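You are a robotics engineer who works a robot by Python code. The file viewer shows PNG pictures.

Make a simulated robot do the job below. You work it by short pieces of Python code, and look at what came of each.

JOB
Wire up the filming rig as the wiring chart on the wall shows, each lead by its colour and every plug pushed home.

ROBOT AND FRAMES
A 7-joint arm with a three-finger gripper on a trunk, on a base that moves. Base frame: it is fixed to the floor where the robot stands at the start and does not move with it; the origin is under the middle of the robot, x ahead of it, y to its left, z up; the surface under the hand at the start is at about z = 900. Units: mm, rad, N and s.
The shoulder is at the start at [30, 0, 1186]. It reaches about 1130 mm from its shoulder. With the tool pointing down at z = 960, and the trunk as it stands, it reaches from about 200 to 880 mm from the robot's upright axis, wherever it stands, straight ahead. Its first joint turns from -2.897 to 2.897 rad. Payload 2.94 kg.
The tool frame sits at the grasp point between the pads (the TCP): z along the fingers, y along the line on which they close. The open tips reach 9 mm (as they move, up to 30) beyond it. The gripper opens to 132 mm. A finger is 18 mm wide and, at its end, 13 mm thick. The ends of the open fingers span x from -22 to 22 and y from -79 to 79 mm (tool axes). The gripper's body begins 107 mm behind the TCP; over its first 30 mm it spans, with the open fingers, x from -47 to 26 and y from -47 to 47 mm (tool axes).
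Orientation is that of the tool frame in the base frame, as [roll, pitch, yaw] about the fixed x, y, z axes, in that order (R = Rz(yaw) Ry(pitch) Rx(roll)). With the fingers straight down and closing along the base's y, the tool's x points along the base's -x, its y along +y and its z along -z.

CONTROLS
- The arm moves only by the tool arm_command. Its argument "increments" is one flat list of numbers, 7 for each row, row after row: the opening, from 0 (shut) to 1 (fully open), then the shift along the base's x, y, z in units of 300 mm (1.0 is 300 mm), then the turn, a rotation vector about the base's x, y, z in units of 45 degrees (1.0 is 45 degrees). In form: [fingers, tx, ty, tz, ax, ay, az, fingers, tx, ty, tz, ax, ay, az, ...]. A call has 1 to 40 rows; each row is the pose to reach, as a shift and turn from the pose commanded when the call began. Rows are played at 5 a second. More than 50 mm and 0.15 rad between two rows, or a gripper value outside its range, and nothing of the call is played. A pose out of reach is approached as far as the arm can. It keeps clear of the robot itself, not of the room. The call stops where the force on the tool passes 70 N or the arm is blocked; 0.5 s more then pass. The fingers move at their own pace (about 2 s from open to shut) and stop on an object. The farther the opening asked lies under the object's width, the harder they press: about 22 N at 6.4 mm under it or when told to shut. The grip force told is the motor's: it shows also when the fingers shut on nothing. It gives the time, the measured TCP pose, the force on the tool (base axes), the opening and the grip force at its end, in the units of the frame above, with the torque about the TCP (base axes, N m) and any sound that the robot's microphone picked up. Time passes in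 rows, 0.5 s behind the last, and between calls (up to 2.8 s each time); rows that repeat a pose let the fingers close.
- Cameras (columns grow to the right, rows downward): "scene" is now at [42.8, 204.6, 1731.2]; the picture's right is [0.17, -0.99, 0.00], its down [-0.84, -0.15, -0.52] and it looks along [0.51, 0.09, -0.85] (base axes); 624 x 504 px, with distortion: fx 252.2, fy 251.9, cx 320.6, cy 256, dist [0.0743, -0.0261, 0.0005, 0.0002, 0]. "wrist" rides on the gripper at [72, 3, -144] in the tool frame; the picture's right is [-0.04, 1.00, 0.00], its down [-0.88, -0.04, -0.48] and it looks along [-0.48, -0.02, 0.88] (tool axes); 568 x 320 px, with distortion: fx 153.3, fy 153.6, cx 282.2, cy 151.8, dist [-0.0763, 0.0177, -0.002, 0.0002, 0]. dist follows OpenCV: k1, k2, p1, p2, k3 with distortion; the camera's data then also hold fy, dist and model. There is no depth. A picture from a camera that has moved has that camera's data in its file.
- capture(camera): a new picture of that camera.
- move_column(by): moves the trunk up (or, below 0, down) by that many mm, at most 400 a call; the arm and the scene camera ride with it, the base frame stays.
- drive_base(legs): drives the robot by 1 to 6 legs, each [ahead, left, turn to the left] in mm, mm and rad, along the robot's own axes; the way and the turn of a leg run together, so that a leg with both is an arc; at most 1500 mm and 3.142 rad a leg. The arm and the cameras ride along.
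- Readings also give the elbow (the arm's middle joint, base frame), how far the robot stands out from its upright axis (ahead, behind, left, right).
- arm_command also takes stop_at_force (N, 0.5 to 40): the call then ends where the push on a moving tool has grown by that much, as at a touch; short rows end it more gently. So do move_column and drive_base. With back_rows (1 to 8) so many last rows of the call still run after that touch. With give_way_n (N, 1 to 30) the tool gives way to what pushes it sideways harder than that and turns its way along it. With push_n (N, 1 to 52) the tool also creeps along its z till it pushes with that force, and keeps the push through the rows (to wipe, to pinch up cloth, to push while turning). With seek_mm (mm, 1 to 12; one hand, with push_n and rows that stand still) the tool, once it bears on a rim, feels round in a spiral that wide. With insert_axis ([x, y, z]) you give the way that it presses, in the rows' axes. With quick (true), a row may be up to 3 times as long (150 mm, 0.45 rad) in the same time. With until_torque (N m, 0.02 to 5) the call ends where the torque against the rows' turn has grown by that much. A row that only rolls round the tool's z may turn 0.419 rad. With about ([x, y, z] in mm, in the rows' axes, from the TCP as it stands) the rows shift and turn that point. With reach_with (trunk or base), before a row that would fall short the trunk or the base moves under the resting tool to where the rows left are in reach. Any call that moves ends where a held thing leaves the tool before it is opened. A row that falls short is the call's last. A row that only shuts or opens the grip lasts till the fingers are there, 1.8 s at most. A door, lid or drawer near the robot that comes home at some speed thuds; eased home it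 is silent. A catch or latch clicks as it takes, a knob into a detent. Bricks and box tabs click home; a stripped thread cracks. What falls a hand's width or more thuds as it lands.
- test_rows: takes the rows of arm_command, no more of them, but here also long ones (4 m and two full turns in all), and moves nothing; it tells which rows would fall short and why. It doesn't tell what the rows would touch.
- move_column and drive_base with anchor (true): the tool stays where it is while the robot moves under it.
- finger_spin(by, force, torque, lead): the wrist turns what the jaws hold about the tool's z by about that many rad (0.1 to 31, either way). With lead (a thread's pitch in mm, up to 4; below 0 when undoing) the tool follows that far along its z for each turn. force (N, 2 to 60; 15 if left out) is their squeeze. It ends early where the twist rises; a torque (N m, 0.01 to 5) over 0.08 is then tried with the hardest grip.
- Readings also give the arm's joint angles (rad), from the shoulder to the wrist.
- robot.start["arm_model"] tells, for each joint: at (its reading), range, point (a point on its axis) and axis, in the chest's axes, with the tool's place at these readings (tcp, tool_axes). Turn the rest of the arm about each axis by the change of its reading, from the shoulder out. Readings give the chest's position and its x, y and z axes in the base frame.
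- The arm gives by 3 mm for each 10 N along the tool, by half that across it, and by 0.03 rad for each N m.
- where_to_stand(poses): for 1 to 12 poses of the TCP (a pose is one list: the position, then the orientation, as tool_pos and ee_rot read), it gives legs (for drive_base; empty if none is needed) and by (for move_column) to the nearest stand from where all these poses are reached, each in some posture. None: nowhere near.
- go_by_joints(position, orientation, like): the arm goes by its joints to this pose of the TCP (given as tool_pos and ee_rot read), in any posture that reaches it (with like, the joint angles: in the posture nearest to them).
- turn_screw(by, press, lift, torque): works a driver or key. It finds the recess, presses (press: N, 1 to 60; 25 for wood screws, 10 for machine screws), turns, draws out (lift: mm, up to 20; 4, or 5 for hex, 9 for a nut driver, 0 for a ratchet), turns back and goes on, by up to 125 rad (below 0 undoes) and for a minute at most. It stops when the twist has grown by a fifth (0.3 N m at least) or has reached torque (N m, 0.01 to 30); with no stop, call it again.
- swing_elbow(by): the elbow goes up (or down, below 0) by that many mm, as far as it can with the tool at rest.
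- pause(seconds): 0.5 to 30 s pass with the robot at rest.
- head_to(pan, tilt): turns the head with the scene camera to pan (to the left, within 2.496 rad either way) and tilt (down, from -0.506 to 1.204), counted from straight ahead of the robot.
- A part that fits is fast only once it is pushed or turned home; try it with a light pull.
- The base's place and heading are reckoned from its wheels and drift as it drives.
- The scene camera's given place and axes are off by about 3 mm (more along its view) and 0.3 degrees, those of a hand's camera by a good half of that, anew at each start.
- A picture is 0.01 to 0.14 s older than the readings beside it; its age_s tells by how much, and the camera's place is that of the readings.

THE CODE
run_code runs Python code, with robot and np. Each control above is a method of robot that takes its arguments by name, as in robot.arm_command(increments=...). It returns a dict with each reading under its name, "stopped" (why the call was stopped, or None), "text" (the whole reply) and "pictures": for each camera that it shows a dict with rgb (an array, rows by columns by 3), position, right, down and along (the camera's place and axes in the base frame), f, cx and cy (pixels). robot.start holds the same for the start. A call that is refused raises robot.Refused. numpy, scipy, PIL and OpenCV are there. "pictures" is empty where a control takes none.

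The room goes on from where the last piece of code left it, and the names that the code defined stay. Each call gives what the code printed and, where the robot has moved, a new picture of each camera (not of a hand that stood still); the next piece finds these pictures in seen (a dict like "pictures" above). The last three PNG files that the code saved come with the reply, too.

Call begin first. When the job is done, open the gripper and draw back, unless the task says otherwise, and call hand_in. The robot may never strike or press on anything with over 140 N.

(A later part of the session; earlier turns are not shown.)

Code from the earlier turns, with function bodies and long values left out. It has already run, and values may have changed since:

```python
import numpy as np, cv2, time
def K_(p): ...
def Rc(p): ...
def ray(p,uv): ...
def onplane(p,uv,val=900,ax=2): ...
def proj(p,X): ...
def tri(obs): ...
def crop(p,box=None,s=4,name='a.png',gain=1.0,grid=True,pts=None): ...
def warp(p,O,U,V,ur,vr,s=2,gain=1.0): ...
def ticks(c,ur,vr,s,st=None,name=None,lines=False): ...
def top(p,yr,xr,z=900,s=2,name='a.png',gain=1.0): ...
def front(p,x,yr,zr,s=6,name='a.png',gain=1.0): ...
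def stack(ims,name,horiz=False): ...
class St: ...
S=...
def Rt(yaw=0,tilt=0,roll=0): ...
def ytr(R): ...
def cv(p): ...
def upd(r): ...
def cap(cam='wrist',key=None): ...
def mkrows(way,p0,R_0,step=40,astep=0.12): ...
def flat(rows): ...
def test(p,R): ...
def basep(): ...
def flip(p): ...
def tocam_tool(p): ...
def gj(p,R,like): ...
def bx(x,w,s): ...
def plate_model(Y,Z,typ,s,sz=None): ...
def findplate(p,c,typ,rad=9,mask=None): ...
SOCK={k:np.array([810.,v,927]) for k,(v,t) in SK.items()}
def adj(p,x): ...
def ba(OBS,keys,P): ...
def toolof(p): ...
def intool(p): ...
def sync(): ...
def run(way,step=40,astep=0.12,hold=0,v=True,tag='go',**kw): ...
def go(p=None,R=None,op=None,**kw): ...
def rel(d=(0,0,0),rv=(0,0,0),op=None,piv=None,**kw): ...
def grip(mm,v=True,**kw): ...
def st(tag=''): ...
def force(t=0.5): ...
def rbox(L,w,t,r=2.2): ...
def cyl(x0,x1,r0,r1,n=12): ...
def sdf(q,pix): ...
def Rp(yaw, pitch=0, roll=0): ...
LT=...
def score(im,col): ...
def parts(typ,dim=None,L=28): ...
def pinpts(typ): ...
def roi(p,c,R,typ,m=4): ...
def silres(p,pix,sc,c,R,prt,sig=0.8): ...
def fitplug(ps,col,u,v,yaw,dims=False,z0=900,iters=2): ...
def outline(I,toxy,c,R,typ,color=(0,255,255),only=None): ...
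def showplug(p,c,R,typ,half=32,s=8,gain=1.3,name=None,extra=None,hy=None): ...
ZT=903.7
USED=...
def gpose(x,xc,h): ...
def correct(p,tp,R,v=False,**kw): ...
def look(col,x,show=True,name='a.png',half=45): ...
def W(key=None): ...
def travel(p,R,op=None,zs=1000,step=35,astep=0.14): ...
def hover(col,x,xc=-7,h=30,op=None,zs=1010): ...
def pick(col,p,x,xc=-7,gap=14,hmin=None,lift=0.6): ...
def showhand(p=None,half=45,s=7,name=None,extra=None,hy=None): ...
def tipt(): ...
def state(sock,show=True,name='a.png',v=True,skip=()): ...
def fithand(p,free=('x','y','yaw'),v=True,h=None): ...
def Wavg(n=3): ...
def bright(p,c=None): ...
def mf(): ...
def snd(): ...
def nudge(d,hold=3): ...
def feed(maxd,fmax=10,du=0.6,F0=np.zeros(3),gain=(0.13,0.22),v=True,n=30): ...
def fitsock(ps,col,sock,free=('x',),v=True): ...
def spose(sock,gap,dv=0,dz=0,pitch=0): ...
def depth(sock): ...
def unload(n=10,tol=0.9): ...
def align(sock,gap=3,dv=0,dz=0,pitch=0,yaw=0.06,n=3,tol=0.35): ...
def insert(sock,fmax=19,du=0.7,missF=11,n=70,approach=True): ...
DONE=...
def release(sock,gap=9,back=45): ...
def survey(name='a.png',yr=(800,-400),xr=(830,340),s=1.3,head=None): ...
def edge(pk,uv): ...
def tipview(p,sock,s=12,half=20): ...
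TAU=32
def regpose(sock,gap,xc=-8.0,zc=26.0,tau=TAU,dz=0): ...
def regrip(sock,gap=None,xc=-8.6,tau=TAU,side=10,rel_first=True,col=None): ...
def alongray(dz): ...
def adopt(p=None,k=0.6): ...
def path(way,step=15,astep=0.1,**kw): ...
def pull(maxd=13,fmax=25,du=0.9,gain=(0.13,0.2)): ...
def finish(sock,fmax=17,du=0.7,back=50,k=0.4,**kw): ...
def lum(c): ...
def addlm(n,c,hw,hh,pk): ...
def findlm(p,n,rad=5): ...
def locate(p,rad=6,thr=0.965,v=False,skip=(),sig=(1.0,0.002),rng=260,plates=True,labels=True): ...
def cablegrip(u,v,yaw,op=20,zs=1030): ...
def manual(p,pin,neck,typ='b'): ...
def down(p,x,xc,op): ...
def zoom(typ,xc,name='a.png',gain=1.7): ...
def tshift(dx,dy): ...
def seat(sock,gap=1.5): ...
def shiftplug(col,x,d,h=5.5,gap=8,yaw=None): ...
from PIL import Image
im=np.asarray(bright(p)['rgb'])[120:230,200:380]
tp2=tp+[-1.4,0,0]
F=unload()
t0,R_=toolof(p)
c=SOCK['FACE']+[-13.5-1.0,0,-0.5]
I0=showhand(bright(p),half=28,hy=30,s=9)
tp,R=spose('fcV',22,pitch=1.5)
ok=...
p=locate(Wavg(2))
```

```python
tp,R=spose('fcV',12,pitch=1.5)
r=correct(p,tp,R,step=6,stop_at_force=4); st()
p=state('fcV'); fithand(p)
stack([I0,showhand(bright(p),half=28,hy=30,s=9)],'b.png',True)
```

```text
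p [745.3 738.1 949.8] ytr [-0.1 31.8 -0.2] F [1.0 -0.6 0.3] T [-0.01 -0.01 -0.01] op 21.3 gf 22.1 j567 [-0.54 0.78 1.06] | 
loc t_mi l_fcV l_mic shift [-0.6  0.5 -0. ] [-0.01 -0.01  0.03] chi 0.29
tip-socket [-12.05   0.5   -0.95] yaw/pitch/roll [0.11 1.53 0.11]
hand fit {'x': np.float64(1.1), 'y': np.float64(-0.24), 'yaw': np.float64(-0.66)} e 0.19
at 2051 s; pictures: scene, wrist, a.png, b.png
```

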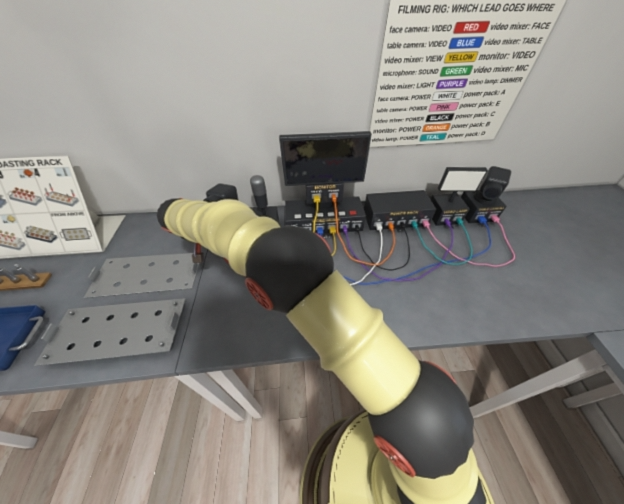

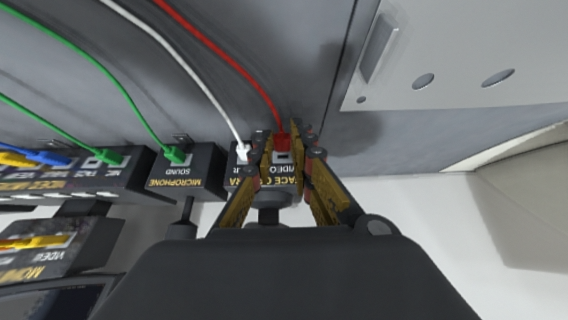

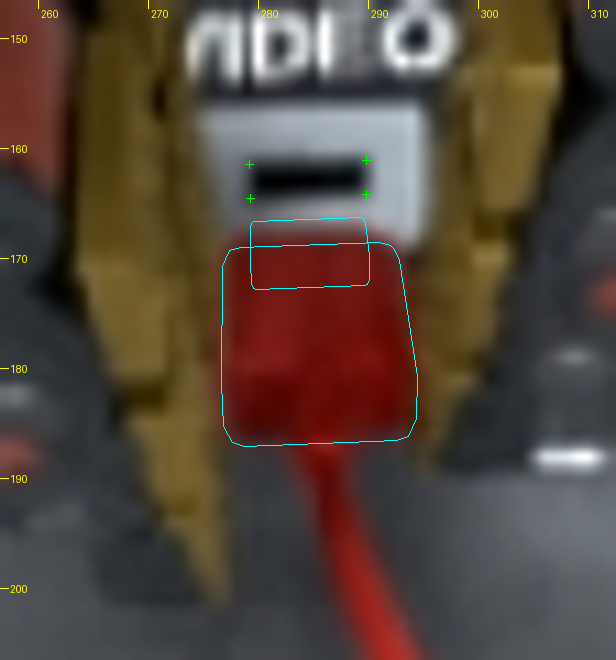

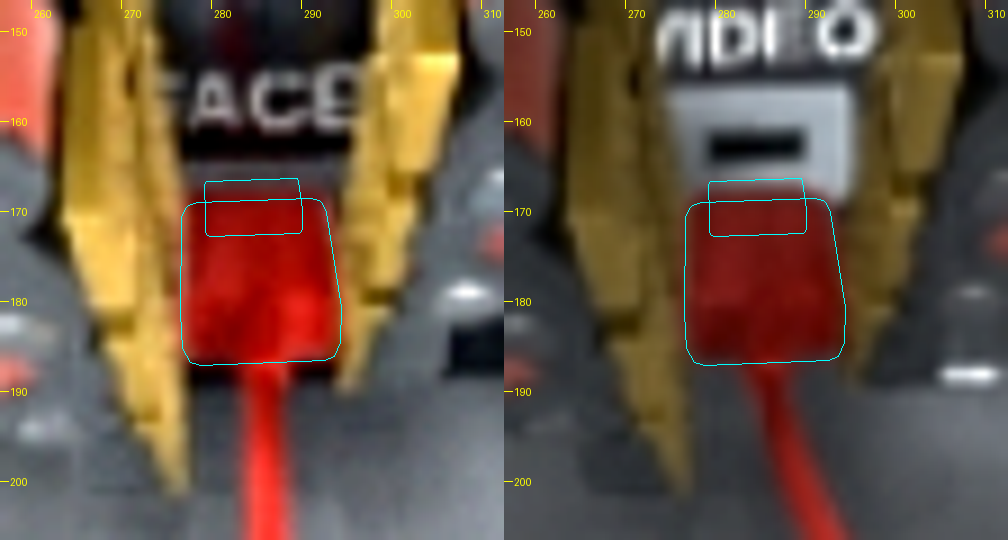

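```python
align('fcV',3,pitch=1.5)
p=state('fcV',show=False,v=False); I0=tipview(p,'fcV',s=10)
tip=insert('fcV',fmax=17,missF=9)
p=state('fcV',show=False,v=False); fithand(p); stack([I0,tipview(p,'fcV',s=10)],'b.png',True)
```

```text
aligned [-2.93 -0.07 -0.21] [0.08 1.45 0.04]
tip-socket [-2.93 -0.07 -0.21] yaw/pitch/roll [0.08 1.45 0.04]
contact [ 0.5  -0.28  0.3 ] [-1.2   0.07 -2.41]
go p [765.7 738.1 949.0] ytr [-0.0 31.5 -0.1] F [-8.0 0.5 0.8] T [0.02 0.10 0.03] op 21.3 gf 22.4 j567 [-0.51 0.79 1.01] | mean force: [-7.96, -2.32, 0.88] ; heard: snap
-0.1:(-3 1 -2) 1.4:(-6 -1 0) 2.6:(-7 -1 0) 2.7:(-9 0 0) 2.8:(-10 1 0) 4.6:(-12 0 1) 6.5:(-8 0 1)SND 6.4:(-8 0 -0) 6.8:(-9 -1 -1) 7.1:(-10 -0 1) 8.0:(-10 1 -0) 7.5:(-13 0 -1) 7.8:(-15 1 0) 7.8:(-16 2 1) 7.9:(-18 1 1) 
end [7.87 0.38 0.25] [0.12 1.   0.06] F [-17.85   1.32   1.14] T [0.05 0.23 0.07] ['heard: snap']
tip-socket [7.87 0.38 0.25] yaw/pitch/roll [0.12 1.   0.06]
hand fit {'x': np.float64(0.61), 'y': np.float64(-0.37), 'yaw': np.float64(-0.6)} e 0.25
at 2073 s; pictures: scene, wrist, b.png
```

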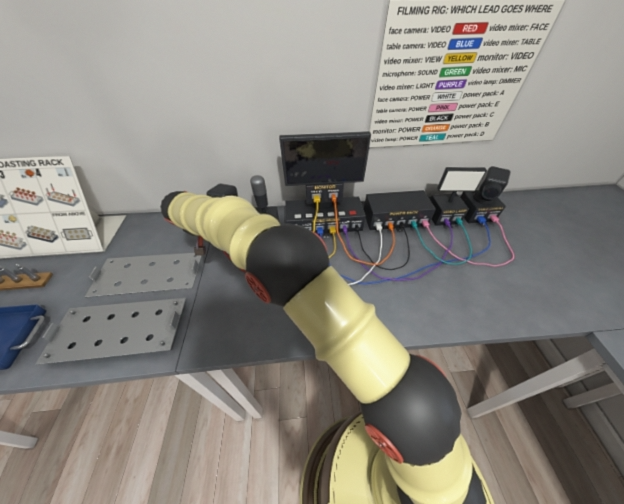

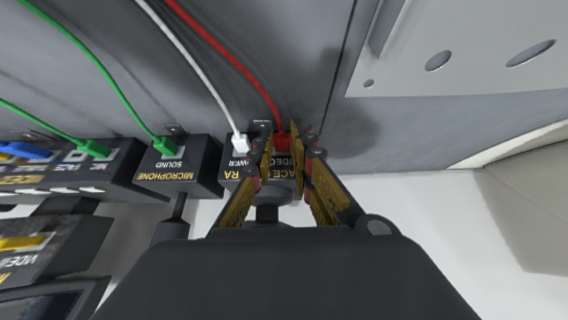

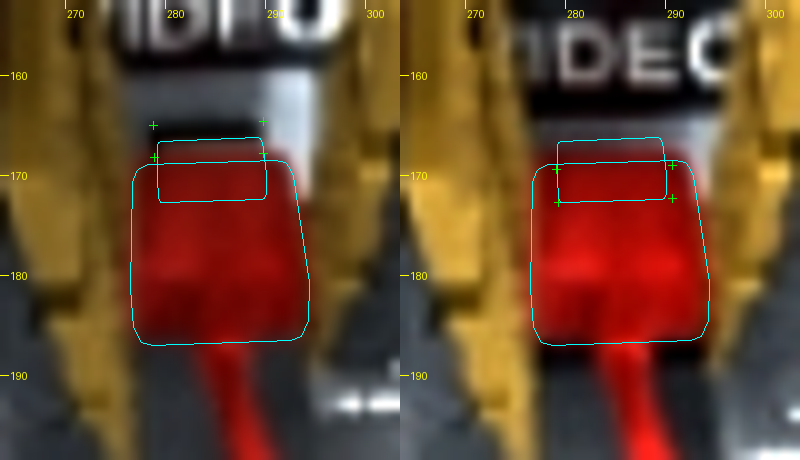

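```python
release('fcV',back=50); I1=S.I
ok=path([(np.array([660,736,1030.]),Rt(0,25)),(np.array([560,600,1070.]),Rt(0,0)),(np.array([480,330,1060.]),Rt(0,0))],step=30)
grip(132); p=Wavg(2)
top(p,(620,40),(700,330),ZT+5,1.8,'t1.png'); stack([I1],'b.png',True)
```

```text
unloaded [-0.72 -0.89 -0.09] [7.28 0.5  0.09]
red fcV {'x': -1.87, 'y': 0.12, 'yaw': 0.52} e 0.18
grip p [480.8 329.1 1061.3] ytr [-0.0 0.2 -0.1] F [0.5 -1.1 -0.9] T [0.01 0.02 0.01] op 131.8 gf 0.1 j567 [-0.00 1.19 0.16] | mean force: [0.01, -0.02, 0.05]
at 2089 s; pictures: scene, wrist, t1.png, b.png
```

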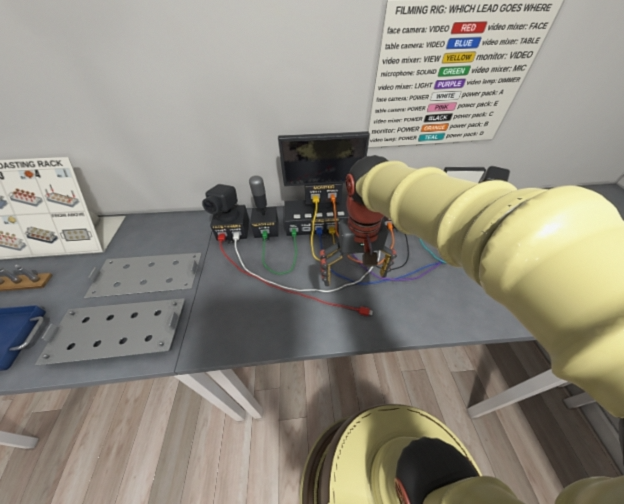

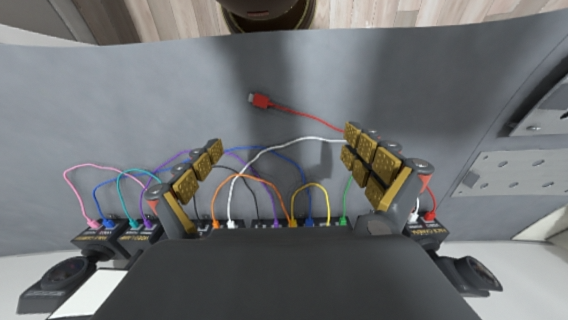

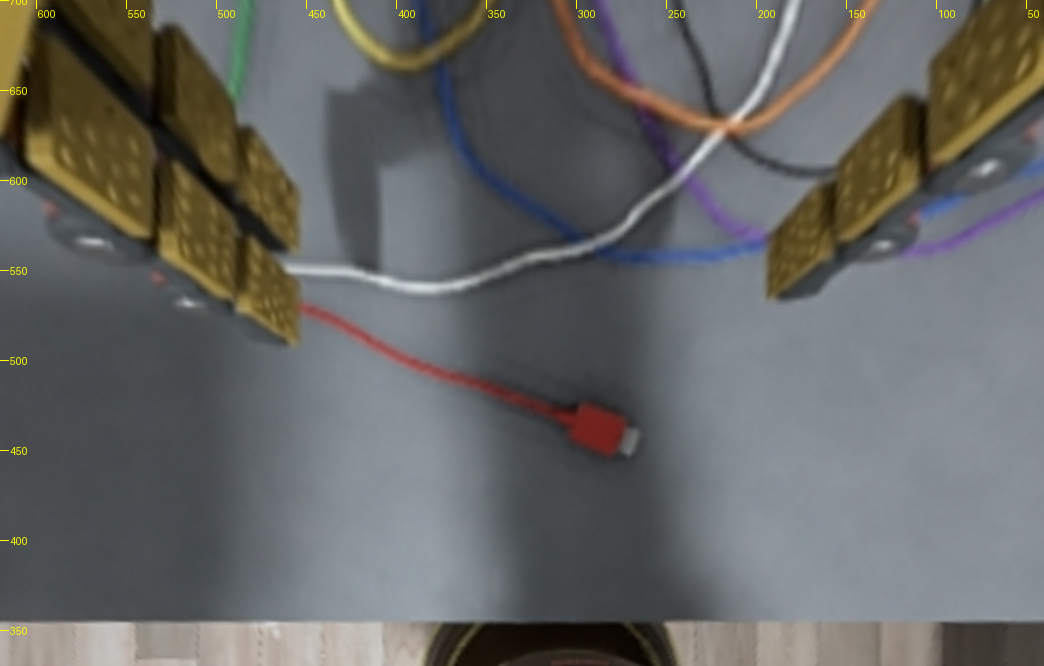

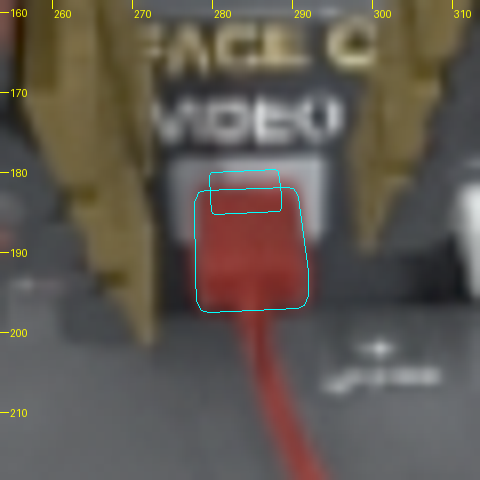

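```python
x,e=fitplug(p,'red',461,287,-110,iters=3); print(x,e)
p,x=hover('red',x,xc=-10.4,zs=1040)
print(x); st()
```

```text
[ 461.73  288.61 -111.4 ] 0.1759785224081168
plug [ 459.63  287.86 -111.32] e 0.17 in tool [-9.05 -3.89 51.96] dyaw -0.0
[ 459.63  287.86 -111.32]
 p [467.0 294.5 958.9] ytr [-111.3 0.5 -0.4] F [-0.2 -0.8 -0.9] T [0.01 -0.06 -0.01] op 46.5 gf 0.0 j567 [-0.00 0.96 2.02] |
at 2093 s; pictures: scene, wrist, a.png
```

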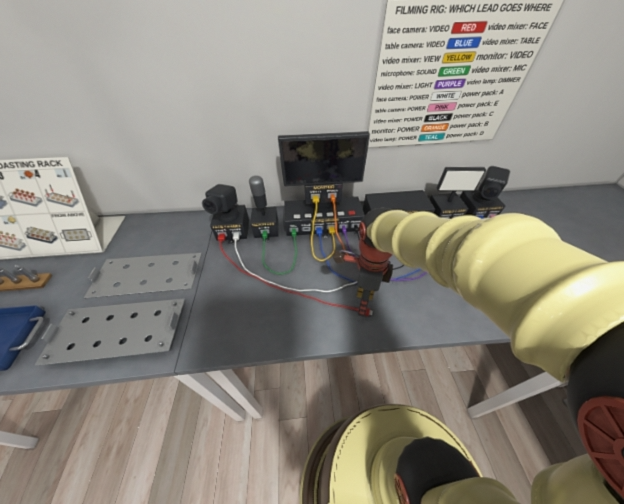

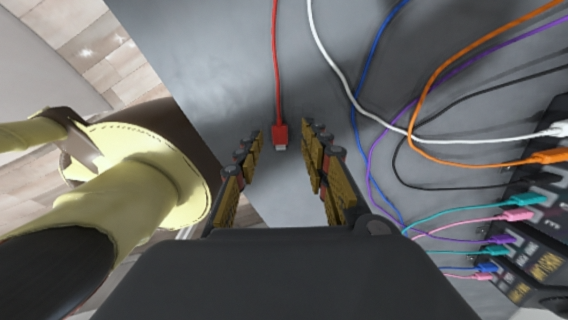

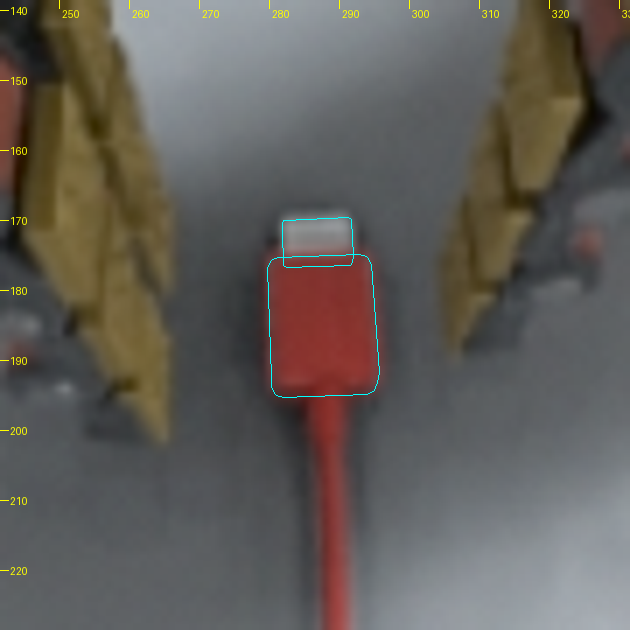

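```python
ok=pick('red',p,x,xc=-10.4,gap=12)
print(ok); st()
```

```text
plug [ 461.66  289.65 -110.39] e 0.18 in tool [-10.21   0.49  32.11] dyaw 0.7
touch at h 0.7
plug [ 459.64  289.93 -111.02] e 0.18 in tool [-12.05  -0.38  22.66] dyaw -0.3
plug [ 460.81  288.88 -110.24] e 0.18 in tool [-9.49  0.31 21.39] dyaw 0.4
grip p [462.5 296.0 930.7] ytr [-110.8 0.1 0.3] F [0.7 0.3 -0.8] T [-0.01 0.01 -0.01] op 21.3 gf 21.9 j567 [-0.00 0.87 2.01] | mean force: [-0.13, -0.07, 0.02]
in hand [-10.09  -0.3   22.64]
hand fit {'x': np.float64(-0.37), 'y': np.float64(-0.46), 'yaw': np.float64(-0.57)} e 0.24
True
 p [462.5 296.0 930.7] ytr [-110.8 0.1 0.3] F [0.7 0.3 -0.8] T [-0.01 0.01 -0.01] op 21.3 gf 21.9 j567 [-0.00 0.87 2.01] | mean force: [-0.13, -0.07, 0.02]
at 2101 s; pictures: scene, wrist, a.png
```

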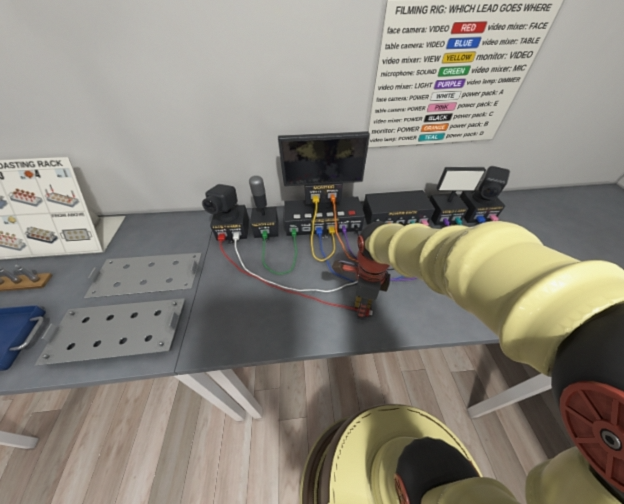

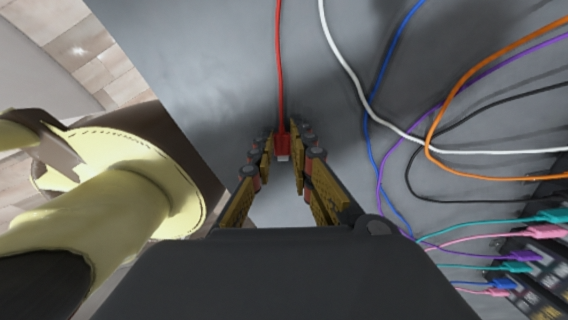

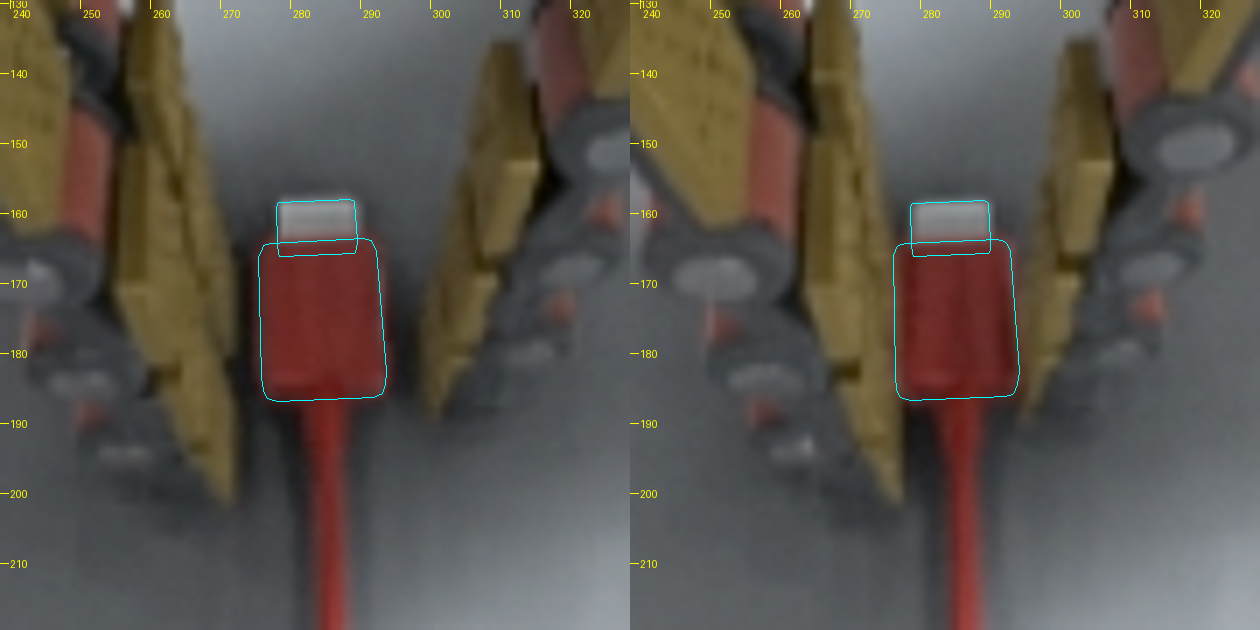

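```python
c=S.cp.copy()
ok=path([(c+[2,4,12],Rt(-110.8,0)),(np.array([478,322,975.]),Rt(-105,0)),(np.array([530,380,1020.]),Rt(-75,0)),(np.array([610,460,1030.]),Rt(-35,0)),(np.array([695,500,1015.]),Rt(-5,0)),(np.array([750,480,992.]),Rt(0,0))],step=18,stop_at_force=5)
print(ok); st()
p=W(); fithand(p)
```

```text
True
 p [748.5 477.5 990.3] ytr [-0.1 -0.2 -0.4] F [0.0 0.4 -0.9] T [-0.01 -0.01 0.04] op 21.3 gf 22.4 j567 [0.00 1.26 0.31] | 
hand fit {'x': np.float64(-0.29), 'y': np.float64(-0.3), 'yaw': np.float64(-0.56)} e 0.23
at 2118 s; pictures: scene, wrist
```

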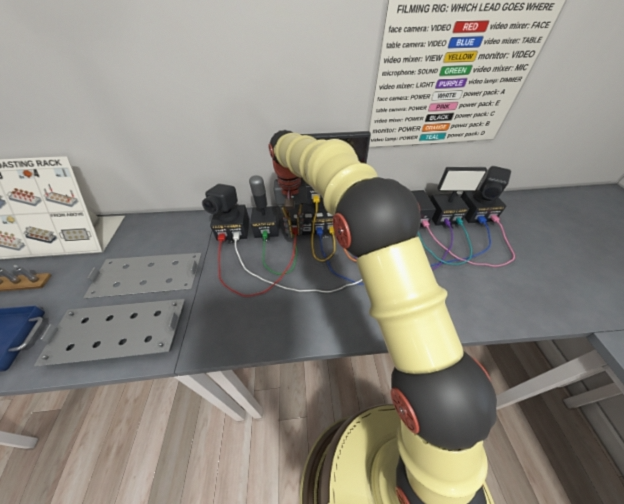

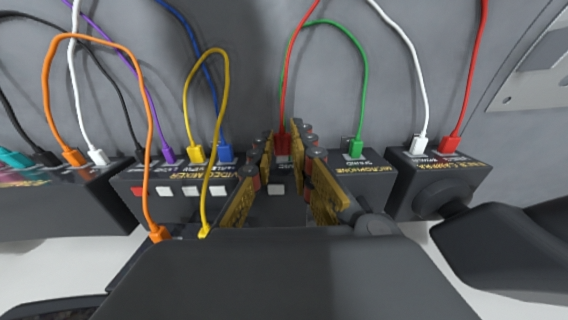

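```python
tp,R=spose('FACE',10)
ok=path([(tp+[-3,8,22],R),(tp+[0,1,12],R),(tp+[0,1,1],R)],step=6,stop_at_force=4)
print(ok); st()
p=state('FACE')
```

```text
True
 p [760.9 435.3 956.7] ytr [-0.1 -0.2 -0.4] F [0.9 0.0 -0.3] T [-0.01 0.03 -0.04] op 21.3 gf 22.1 j567 [-0.00 1.20 0.25] | 
loc t_mi l_mic l_VIEW l_LIGHT shift [ 0.8 -1.2  1.6] [0.04 0.1  0.04] chi 0.54
tip-socket [-8.55  0.17  1.36] yaw/pitch/roll [-0.05 -0.29 -0.26]
at 2121 s; pictures: scene, wrist, a.png
```

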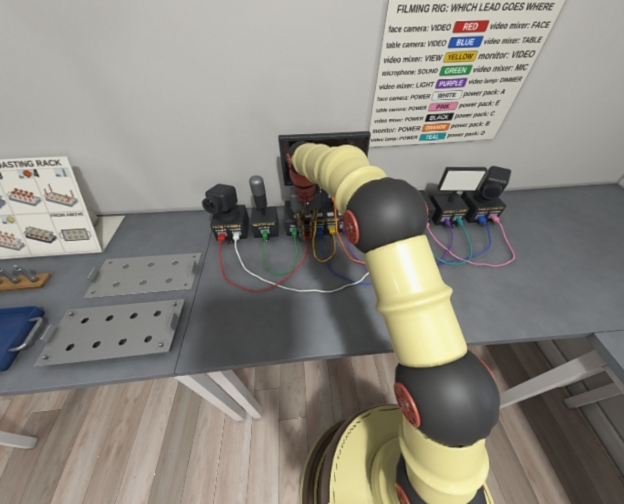

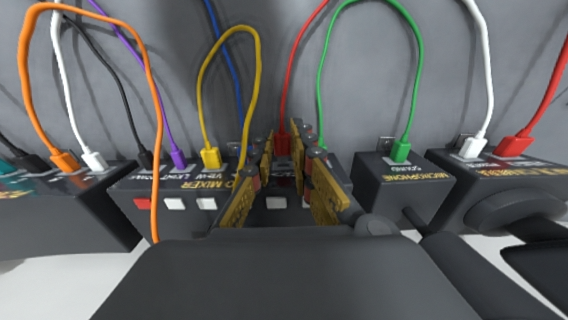

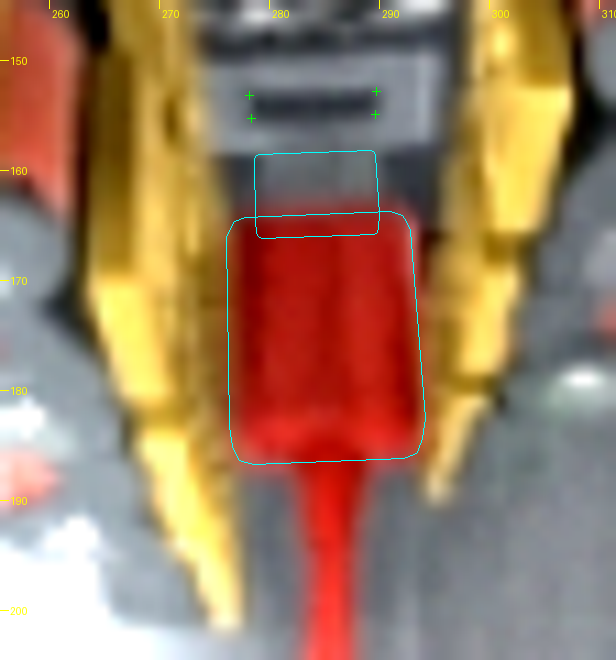

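```python
ok=finish('FACE',k=0.4,back=42)
print(ok); st()
```

```text
adopt [-0.27 -0.57]
aligned [-2.49 -0.16 -0.09] [0.37 0.14 0.18]
tip-socket [-2.49 -0.16 -0.08] yaw/pitch/roll [0.37 0.14 0.18]
hand fit {'x': np.float64(-0.22), 'y': np.float64(-0.4), 'yaw': np.float64(-0.67)} e 0.20
contact [-0.83  0.24  0.87] [-1.22 -0.02  1.83]
go p [777.6 435.2 957.4] ytr [0.9 -0.3 0.1] F [-9.0 0.1 1.6] T [-0.04 0.17 0.00] op 21.3 gf 22.0 j567 [0.01 1.22 0.22] | mean force: [-8.74, -2.97, 1.04] ; heard: snap
-0.1:(-2 -0 -0) 0.4:(-3 -0 -0) 1.2:(-4 0 0) 2.2:(-6 -0 -0) 3.3:(-10 -0 0) 3.4:(-10 1 1) 5.8:(-11 0 3) 5.9:(-8 -0 1) 7.0:(-9 -0 1)SND 7.0:(-9 -0 1) 8.0:(-9 -0 1) 8.0:(-10 -0 -0) 8.1:(-12 0 -0) 8.1:(-15 0 -0) 8.0:(-16 0 2) 8.2:(-19 -0 1) 
end [8.16 0.05 0.5 ] [ 0.3  -0.93  0.12] F [-18.68  -0.26   1.15] T [-0.02  0.37 -0.08] ['heard: snap']
unloaded [-0.59  0.4  -0.78] [ 8.06 -0.19  0.77]
red FACE {'x': -0.79, 'y': 0.56, 'yaw': -0.0} e 0.14
True
 p [774.4 435.9 998.0] ytr [0.8 0.1 0.1] F [-0.1 0.4 -0.2] T [-0.00 0.02 0.01] op 30.4 gf 0.0 j567 [0.00 1.29 0.23] |
at 2155 s; pictures: scene, wrist, b.png
```

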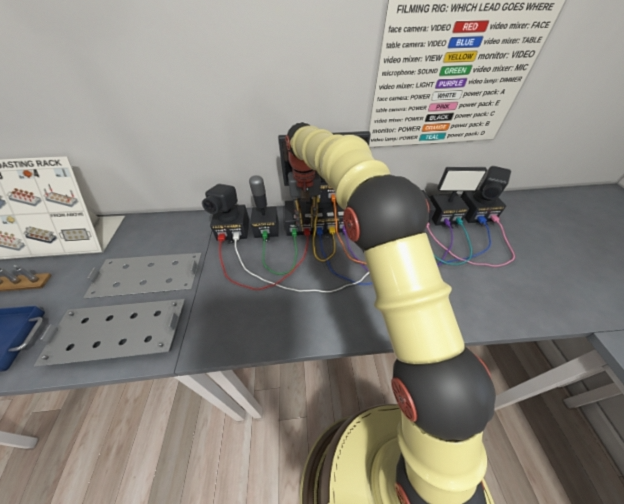

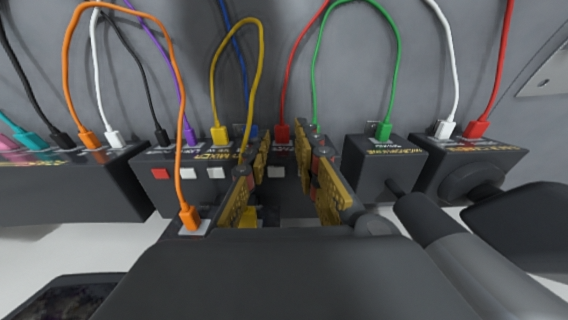

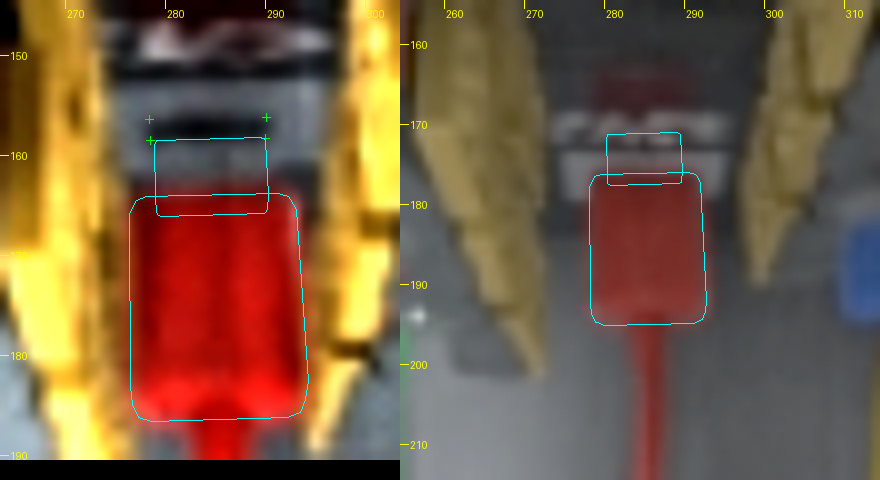

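```python
print(DONE,len(DONE))
ok=path([(np.array([755,462,1003.]),Rt(0,0)),(np.array([715,490,1030.]),Rt(0,0)),(np.array([660,560,1040.]),Rt(0,10))],step=15,stop_at_force=5); print(ok)
grip(132)
def inspect_(pos,tilt,socks,name):
    if not path([(np.array(pos,float),Rt(0,tilt))],step=25,stop_at_force=6): return
    p=locate(Wavg(4)); Is=[]
    for s in socks:
        col=DONE[s]
        x,(c,R)=fitsock(p,col,s,('x','y','yaw'))
        Is.append(showplug(p,c,R,LT[col],half=20,s=8,gain=1.5))
    stack(Is,name,True); return p
pa=inspect_((690,690,1000),20,['fcV','fcP','mic'],'t1.png')
pb=inspect_((700,540,1000),15,['mic','MIC','FACE'],'t2.png')
```

```text
{'tcV': 'blue', 'mic': 'green', 'MIC': 'green', 'TABLE': 'blue', 'monV': 'yellow', 'VIEW': 'yellow', 'tcP': 'pink', 'E': 'pink', 'C': 'black', 'POWER': 'black', 'LIGHT': 'purple', 'dim': 'purple', 'fcP': 'white', 'A': 'white', 'lampP': 'teal', 'Dd': 'teal', 'monP': 'orange', 'B': 'orange', 'fcV': 'red', 'FACE': 'red'} 20
True
grip p [660.9 558.5 1040.0] ytr [-0.2 9.7 0.0] F [0.6 0.4 -0.2] T [0.01 -0.00 0.03] op 131.4 gf 0.0 j567 [-0.09 1.09 0.55] | mean force: [0.13, 0.03, -0.18]
red fcV {'x': -2.11, 'y': 0.46, 'yaw': 0.07} e 0.21
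white fcP {'x': -0.15, 'y': 0.03, 'yaw': -1.25} e 0.53
green mic {'x': 0.42, 'y': -1.51, 'yaw': -7.32} e 0.27
green mic {'x': -2.46, 'y': -0.09, 'yaw': -0.76} e 0.22
green MIC {'x': -2.1, 'y': 0.05, 'yaw': -0.87} e 0.20
red FACE {'x': -0.44, 'y': -1.73, 'yaw': -5.57} e 0.29
at 2176 s; pictures: scene, wrist, t1.png, t2.png
```

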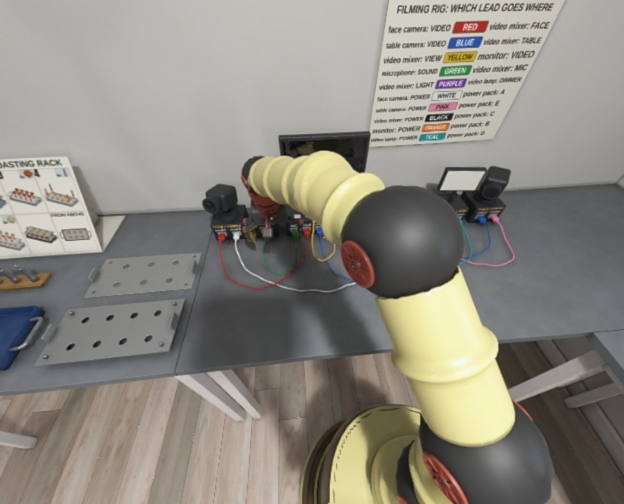

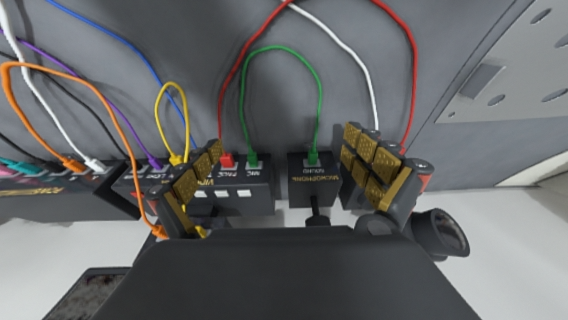

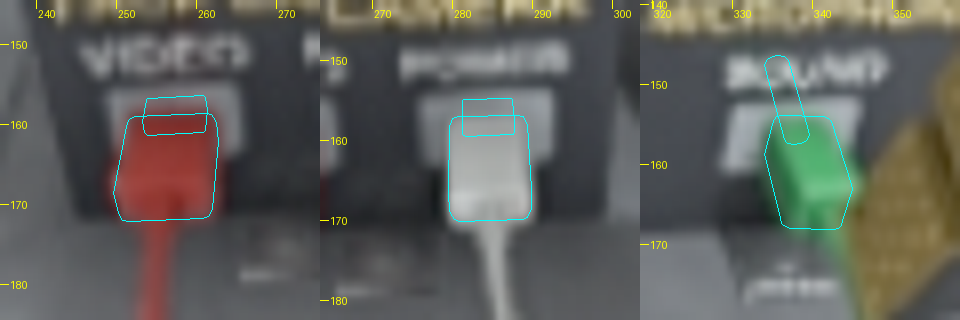

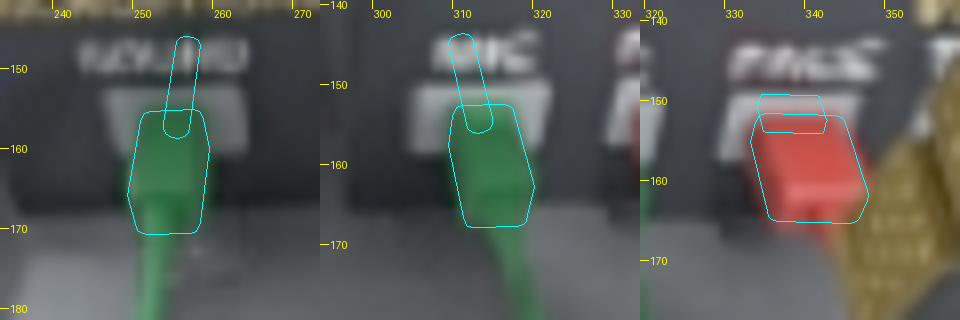

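```python
path([(np.array([690,545,1090.]),Rt(0,10))],step=25,stop_at_force=6)
pc=inspect_((720,366,1075),8,['TABLE','VIEW','monV','monP'],'t1.png')
path([(np.array([710,215,1075.]),Rt(0,8))],step=25,stop_at_force=6)
pd=inspect_((725,210,1020),8,['LIGHT','POWER','A','B'],'t2.png')
pe=inspect_((725,50,1010),8,['C','Dd','E'],'t3.png')
```

```text
blue TABLE {'x': -1.87, 'y': -0.31, 'yaw': -0.47} e 0.21
yellow VIEW {'x': -1.99, 'y': -1.1, 'yaw': 0.02} e 0.49
yellow monV {'x': -2.02, 'y': 0.18, 'yaw': 0.18} e 0.29
orange monP {'x': -3.64, 'y': 0.28, 'yaw': -0.01} e 0.27
purple LIGHT {'x': -1.53, 'y': 0.67, 'yaw': 0.22} e 0.21
black POWER {'x': -1.87, 'y': -0.51, 'yaw': -1.04} e 0.78
white A {'x': -1.2, 'y': -0.82, 'yaw': -3.22} e 0.43
orange B {'x': -2.54, 'y': 0.41, 'yaw': -1.04} e 0.18
black C {'x': -2.44, 'y': -0.31, 'yaw': -0.75} e 0.88
teal Dd {'x': -2.5, 'y': 0.05, 'yaw': -0.14} e 0.20
pink E {'x': -1.75, 'y': 0.64, 'yaw': -0.03} e 0.28
at 2205 s; pictures: scene, wrist, t1.png, t2.png, t3.png
```

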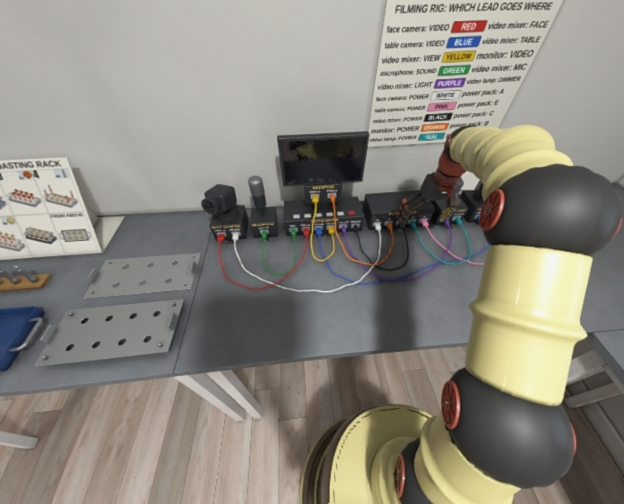

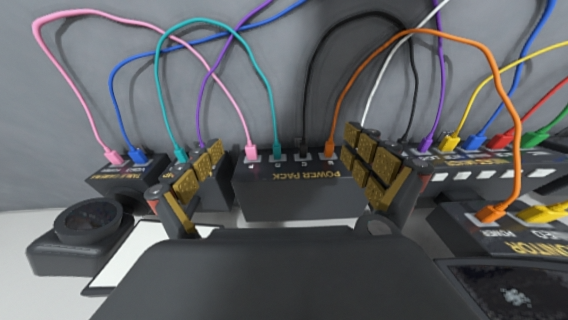

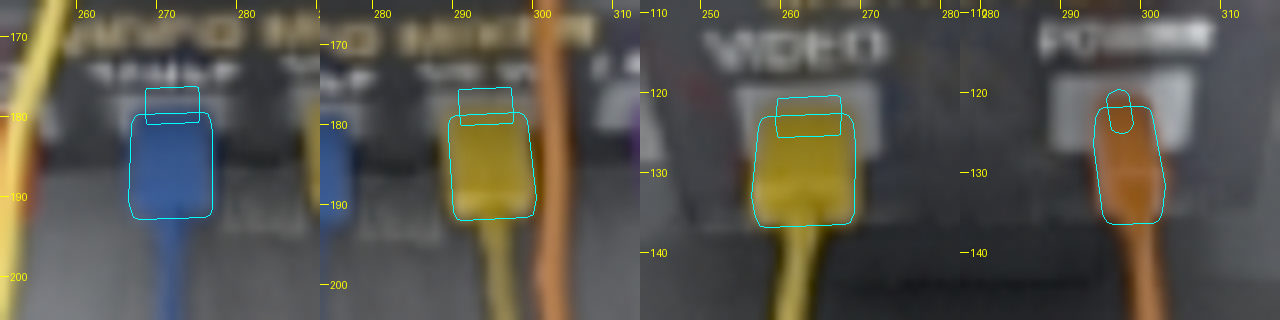

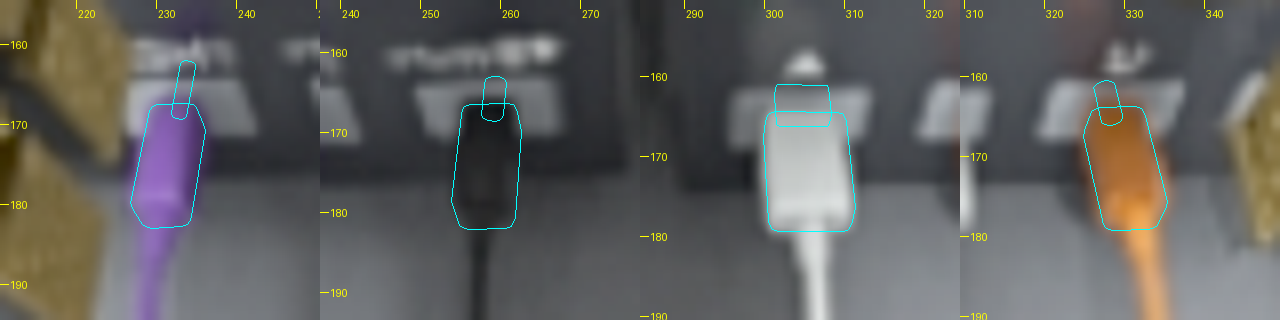

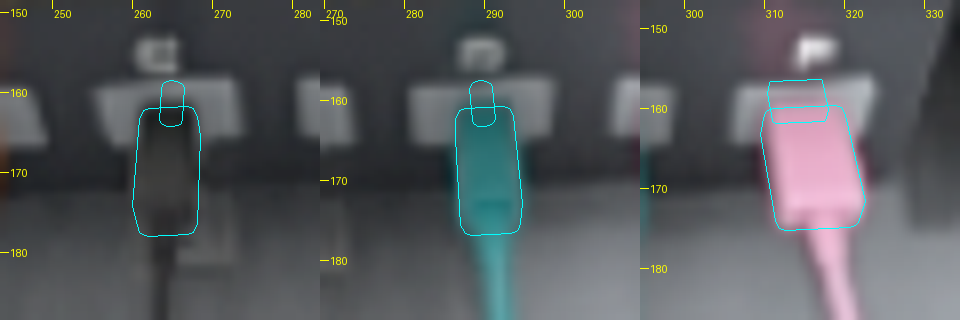

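```python
path([(np.array([690,0,1020.]),Rt(0,15))],step=25,stop_at_force=6)
pf=inspect_((700,-111,1000),18,['dim','lampP'],'t1.png')
pg=inspect_((690,-243,1000),20,['tcV','tcP'],'t2.png')
```

```text
purple dim {'x': -3.14, 'y': -0.58, 'yaw': -1.33} e 0.26
teal lampP {'x': -2.24, 'y': -0.49, 'yaw': -0.78} e 0.25
blue tcV {'x': -1.85, 'y': -0.32, 'yaw': -0.41} e 0.23
pink tcP {'x': -3.44, 'y': 0.37, 'yaw': 0.07} e 0.33
at 2219 s; pictures: scene, wrist, t1.png, t2.png
```

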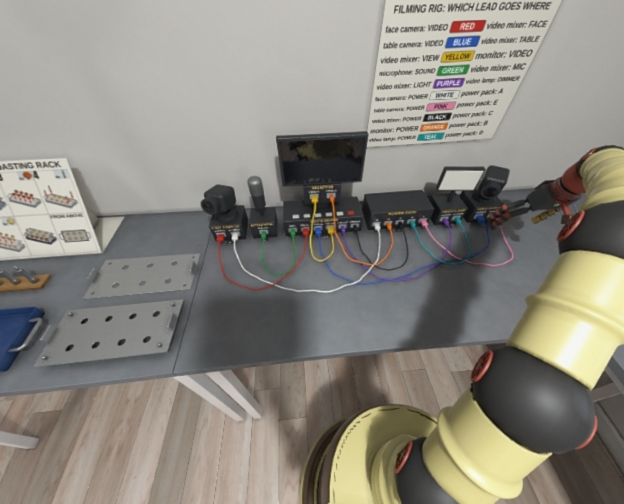

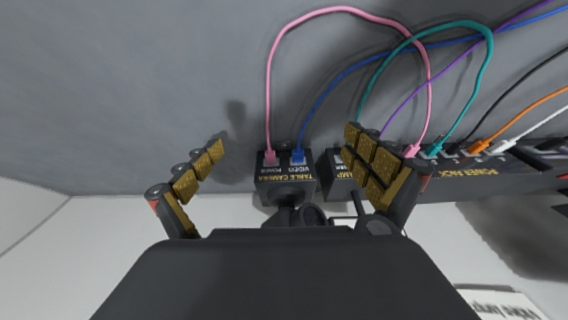

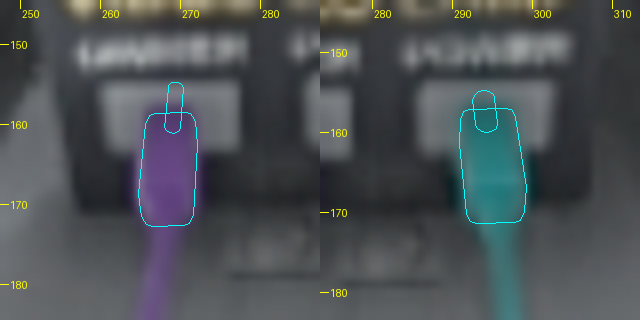

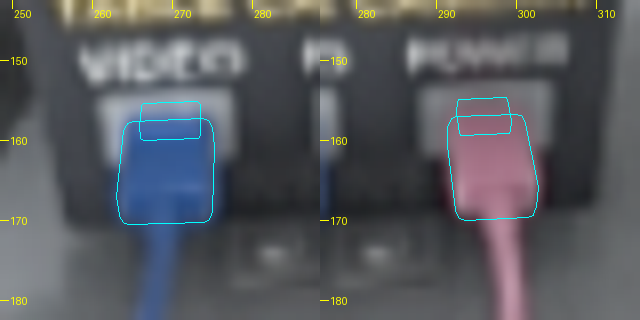

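```python
grip(30)
ok=path([(np.array([680,-330,1020.]),Rt(30,0)),(np.array([720,-390,1010.]),Rt(75,0)),(np.array([765,-370,985.]),Rt(90,0))],step=22,stop_at_force=6); print(ok); st()
grip(80)
p=locate(Wavg(5)); Is=[]
for s in ['tcP','tcV']:
    x,(c,R)=fitsock(p,DONE[s],s,('x','y','yaw')); Is.append(showplug(p,c,R,LT[DONE[s]],half=22,s=10,gain=1.5))
stack(Is,'t1.png',True)
Image.fromarray(p['rgb'].astype('uint8')).resize((1136,640),Image.LANCZOS).save('t2.png')
```

```text
grip p [692.6 -244.0 998.7] ytr [0.2 19.8 0.2] F [0.8 -0.1 -1.0] T [0.03 0.01 0.03] op 29.5 gf 0.1 j567 [0.28 1.06 -0.90] | mean force: [0.06, 0.01, 0.24]
go p [682.1 -319.8 1017.1] ytr [25.3 2.8 -0.6] F [0.2 1.0 0.6] T [-0.01 -0.04 -0.01] op 29.5 gf 0.2 j567 [0.04 1.82 -1.22] | out of reach, approached as far as the arm can: row 7 (row 7: the arm is stretched; short by 15.0 mm and 0.087 rad)
PATH STOPPED p [682.1 -319.8 1017.1] ytr [25.3 2.8 -0.6] F [0.2 1.0 0.6] T [-0.01 -0.04 -0.01] op 29.5 gf 0.2 j567 [0.04 1.82 -1.22] | out of reach, approached as far as the arm can: row 7 (row 7: the arm is stretched; short by 15.0 mm and 0.087 rad)
False
 p [682.1 -319.8 1017.1] ytr [25.3 2.8 -0.6] F [0.2 1.0 0.6] T [-0.01 -0.04 -0.01] op 29.5 gf 0.2 j567 [0.04 1.82 -1.22] | out of reach, approached as far as the arm can: row 7 (row 7: the arm is stretched; short by 15.0 mm and 0.087 rad)
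grip p [682.8 -320.8 1016.5] ytr [25.3 3.0 -0.4] F [0.4 0.4 0.4] T [-0.02 -0.04 0.00] op 79.6 gf 0.0 j567 [0.05 1.80 -1.23] | mean force: [0.27, -0.31, -0.05]
pink tcP {'x': -2.21, 'y': 0.13, 'yaw': -0.53} e 0.26
blue tcV {'x': -1.36, 'y': 0.81, 'yaw': 1.88} e 0.24
at 2227 s; pictures: scene, wrist, t1.png, t2.png
```

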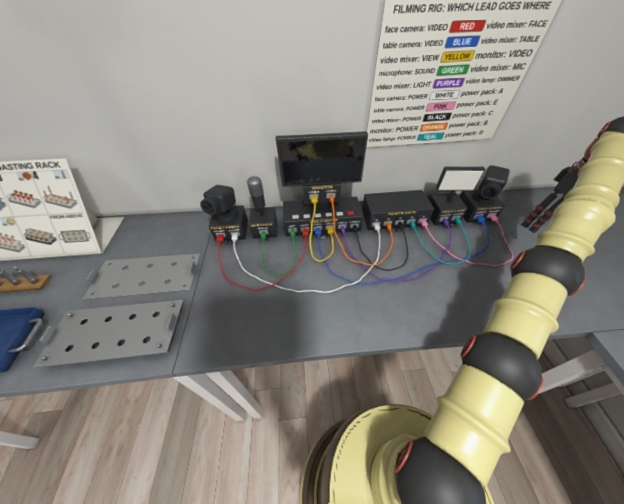

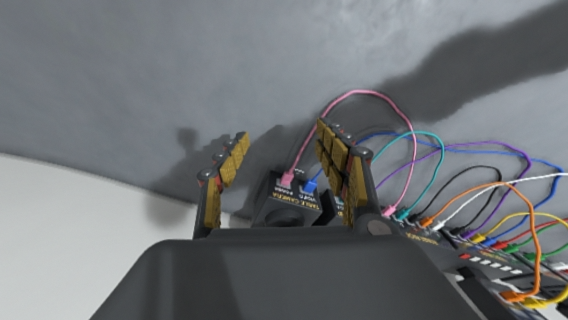

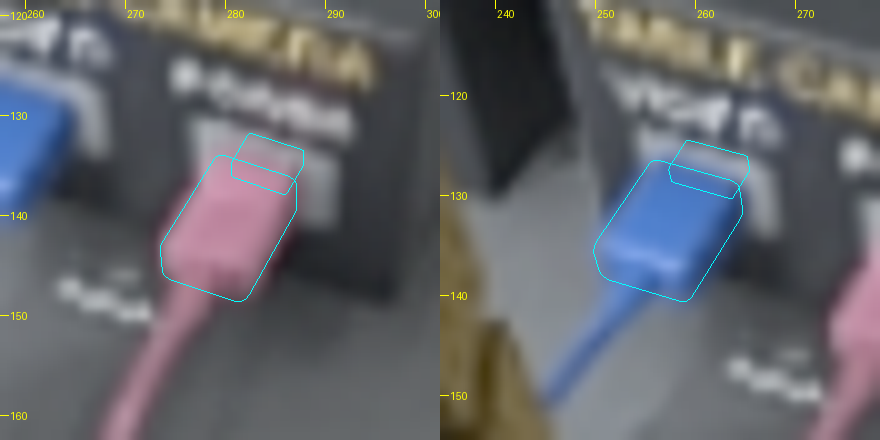

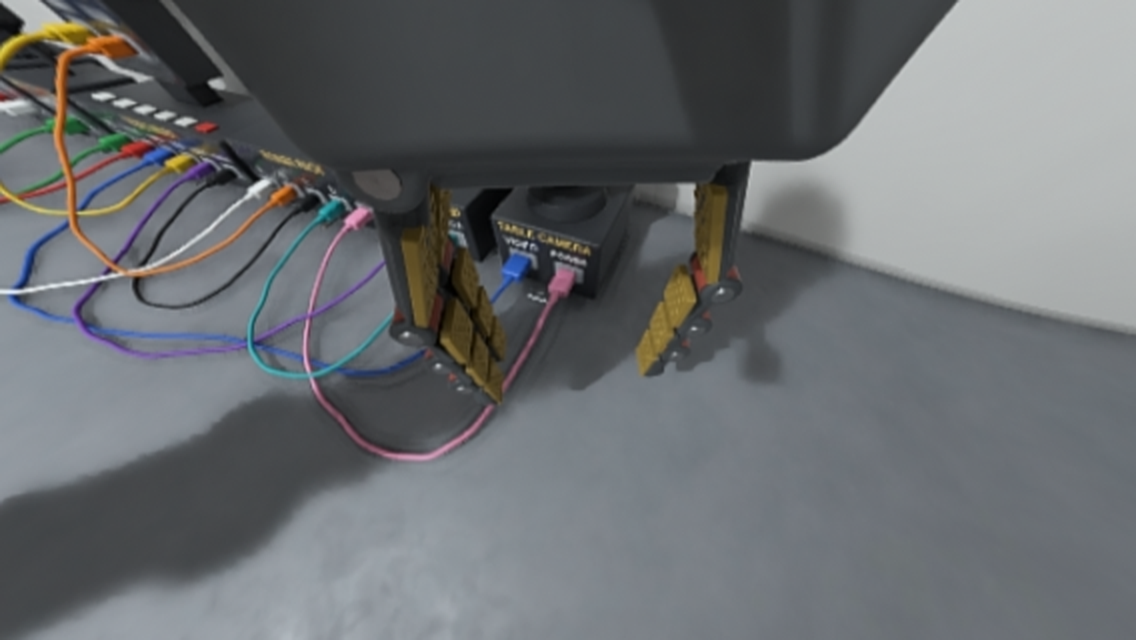

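```python
sync(); grip(45)
ok=path([(np.array([660,-220,1020.]),Rt(10,5)),(np.array([700,-88,1010.]),Rt(0,0)),(np.array([735,-88,990.]),Rt(0,0))],step=22,stop_at_force=6); print(ok)
p=locate(Wavg(5)); Is=[]
for s in ['dim']:
    x,(c,R)=fitsock(p,DONE[s],s,('x','y','yaw')); Is.append(showplug(p,c,R,LT[DONE[s]],half=22,s=10,gain=1.5))
ok=path([(np.array([690,-70,1030.]),Rt(0,0)),(np.array([680,150,1095.]),Rt(30,0)),(np.array([740,280,1090.]),Rt(65,0))],step=25,stop_at_force=6); print(ok); st()
p=locate(Wavg(5))
for s in ['monP','monV']:
    x,(c,R)=fitsock(p,DONE[s],s,('x','y','yaw')); Is.append(showplug(p,c,R,LT[DONE[s]],half=22,s=10,gain=1.5))
stack(Is,'t1.png',True)
```

```text
grip p [683.1 -320.4 1016.6] ytr [25.3 3.0 -0.4] F [0.7 -0.2 -0.2] T [0.02 0.00 -0.02] op 44.4 gf 0.1 j567 [0.05 1.79 -1.23] | mean force: [0.02, -0.02, -0.09]
True
purple dim {'x': -1.36, 'y': 0.75, 'yaw': 0.53} e 0.24
True
 p [737.9 285.4 1089.3] ytr [65.0 -0.2 -0.2] F [-0.6 -0.0 -0.1] T [-0.01 -0.02 0.01] op 44.4 gf 0.0 j567 [-0.00 1.37 -1.11] | 
orange monP {'x': -2.74, 'y': -0.92, 'yaw': -1.99} e 0.82
yellow monV {'x': -1.52, 'y': 1.79, 'yaw': 3.11} e 0.24
at 2258 s; pictures: scene, wrist, t1.png
```

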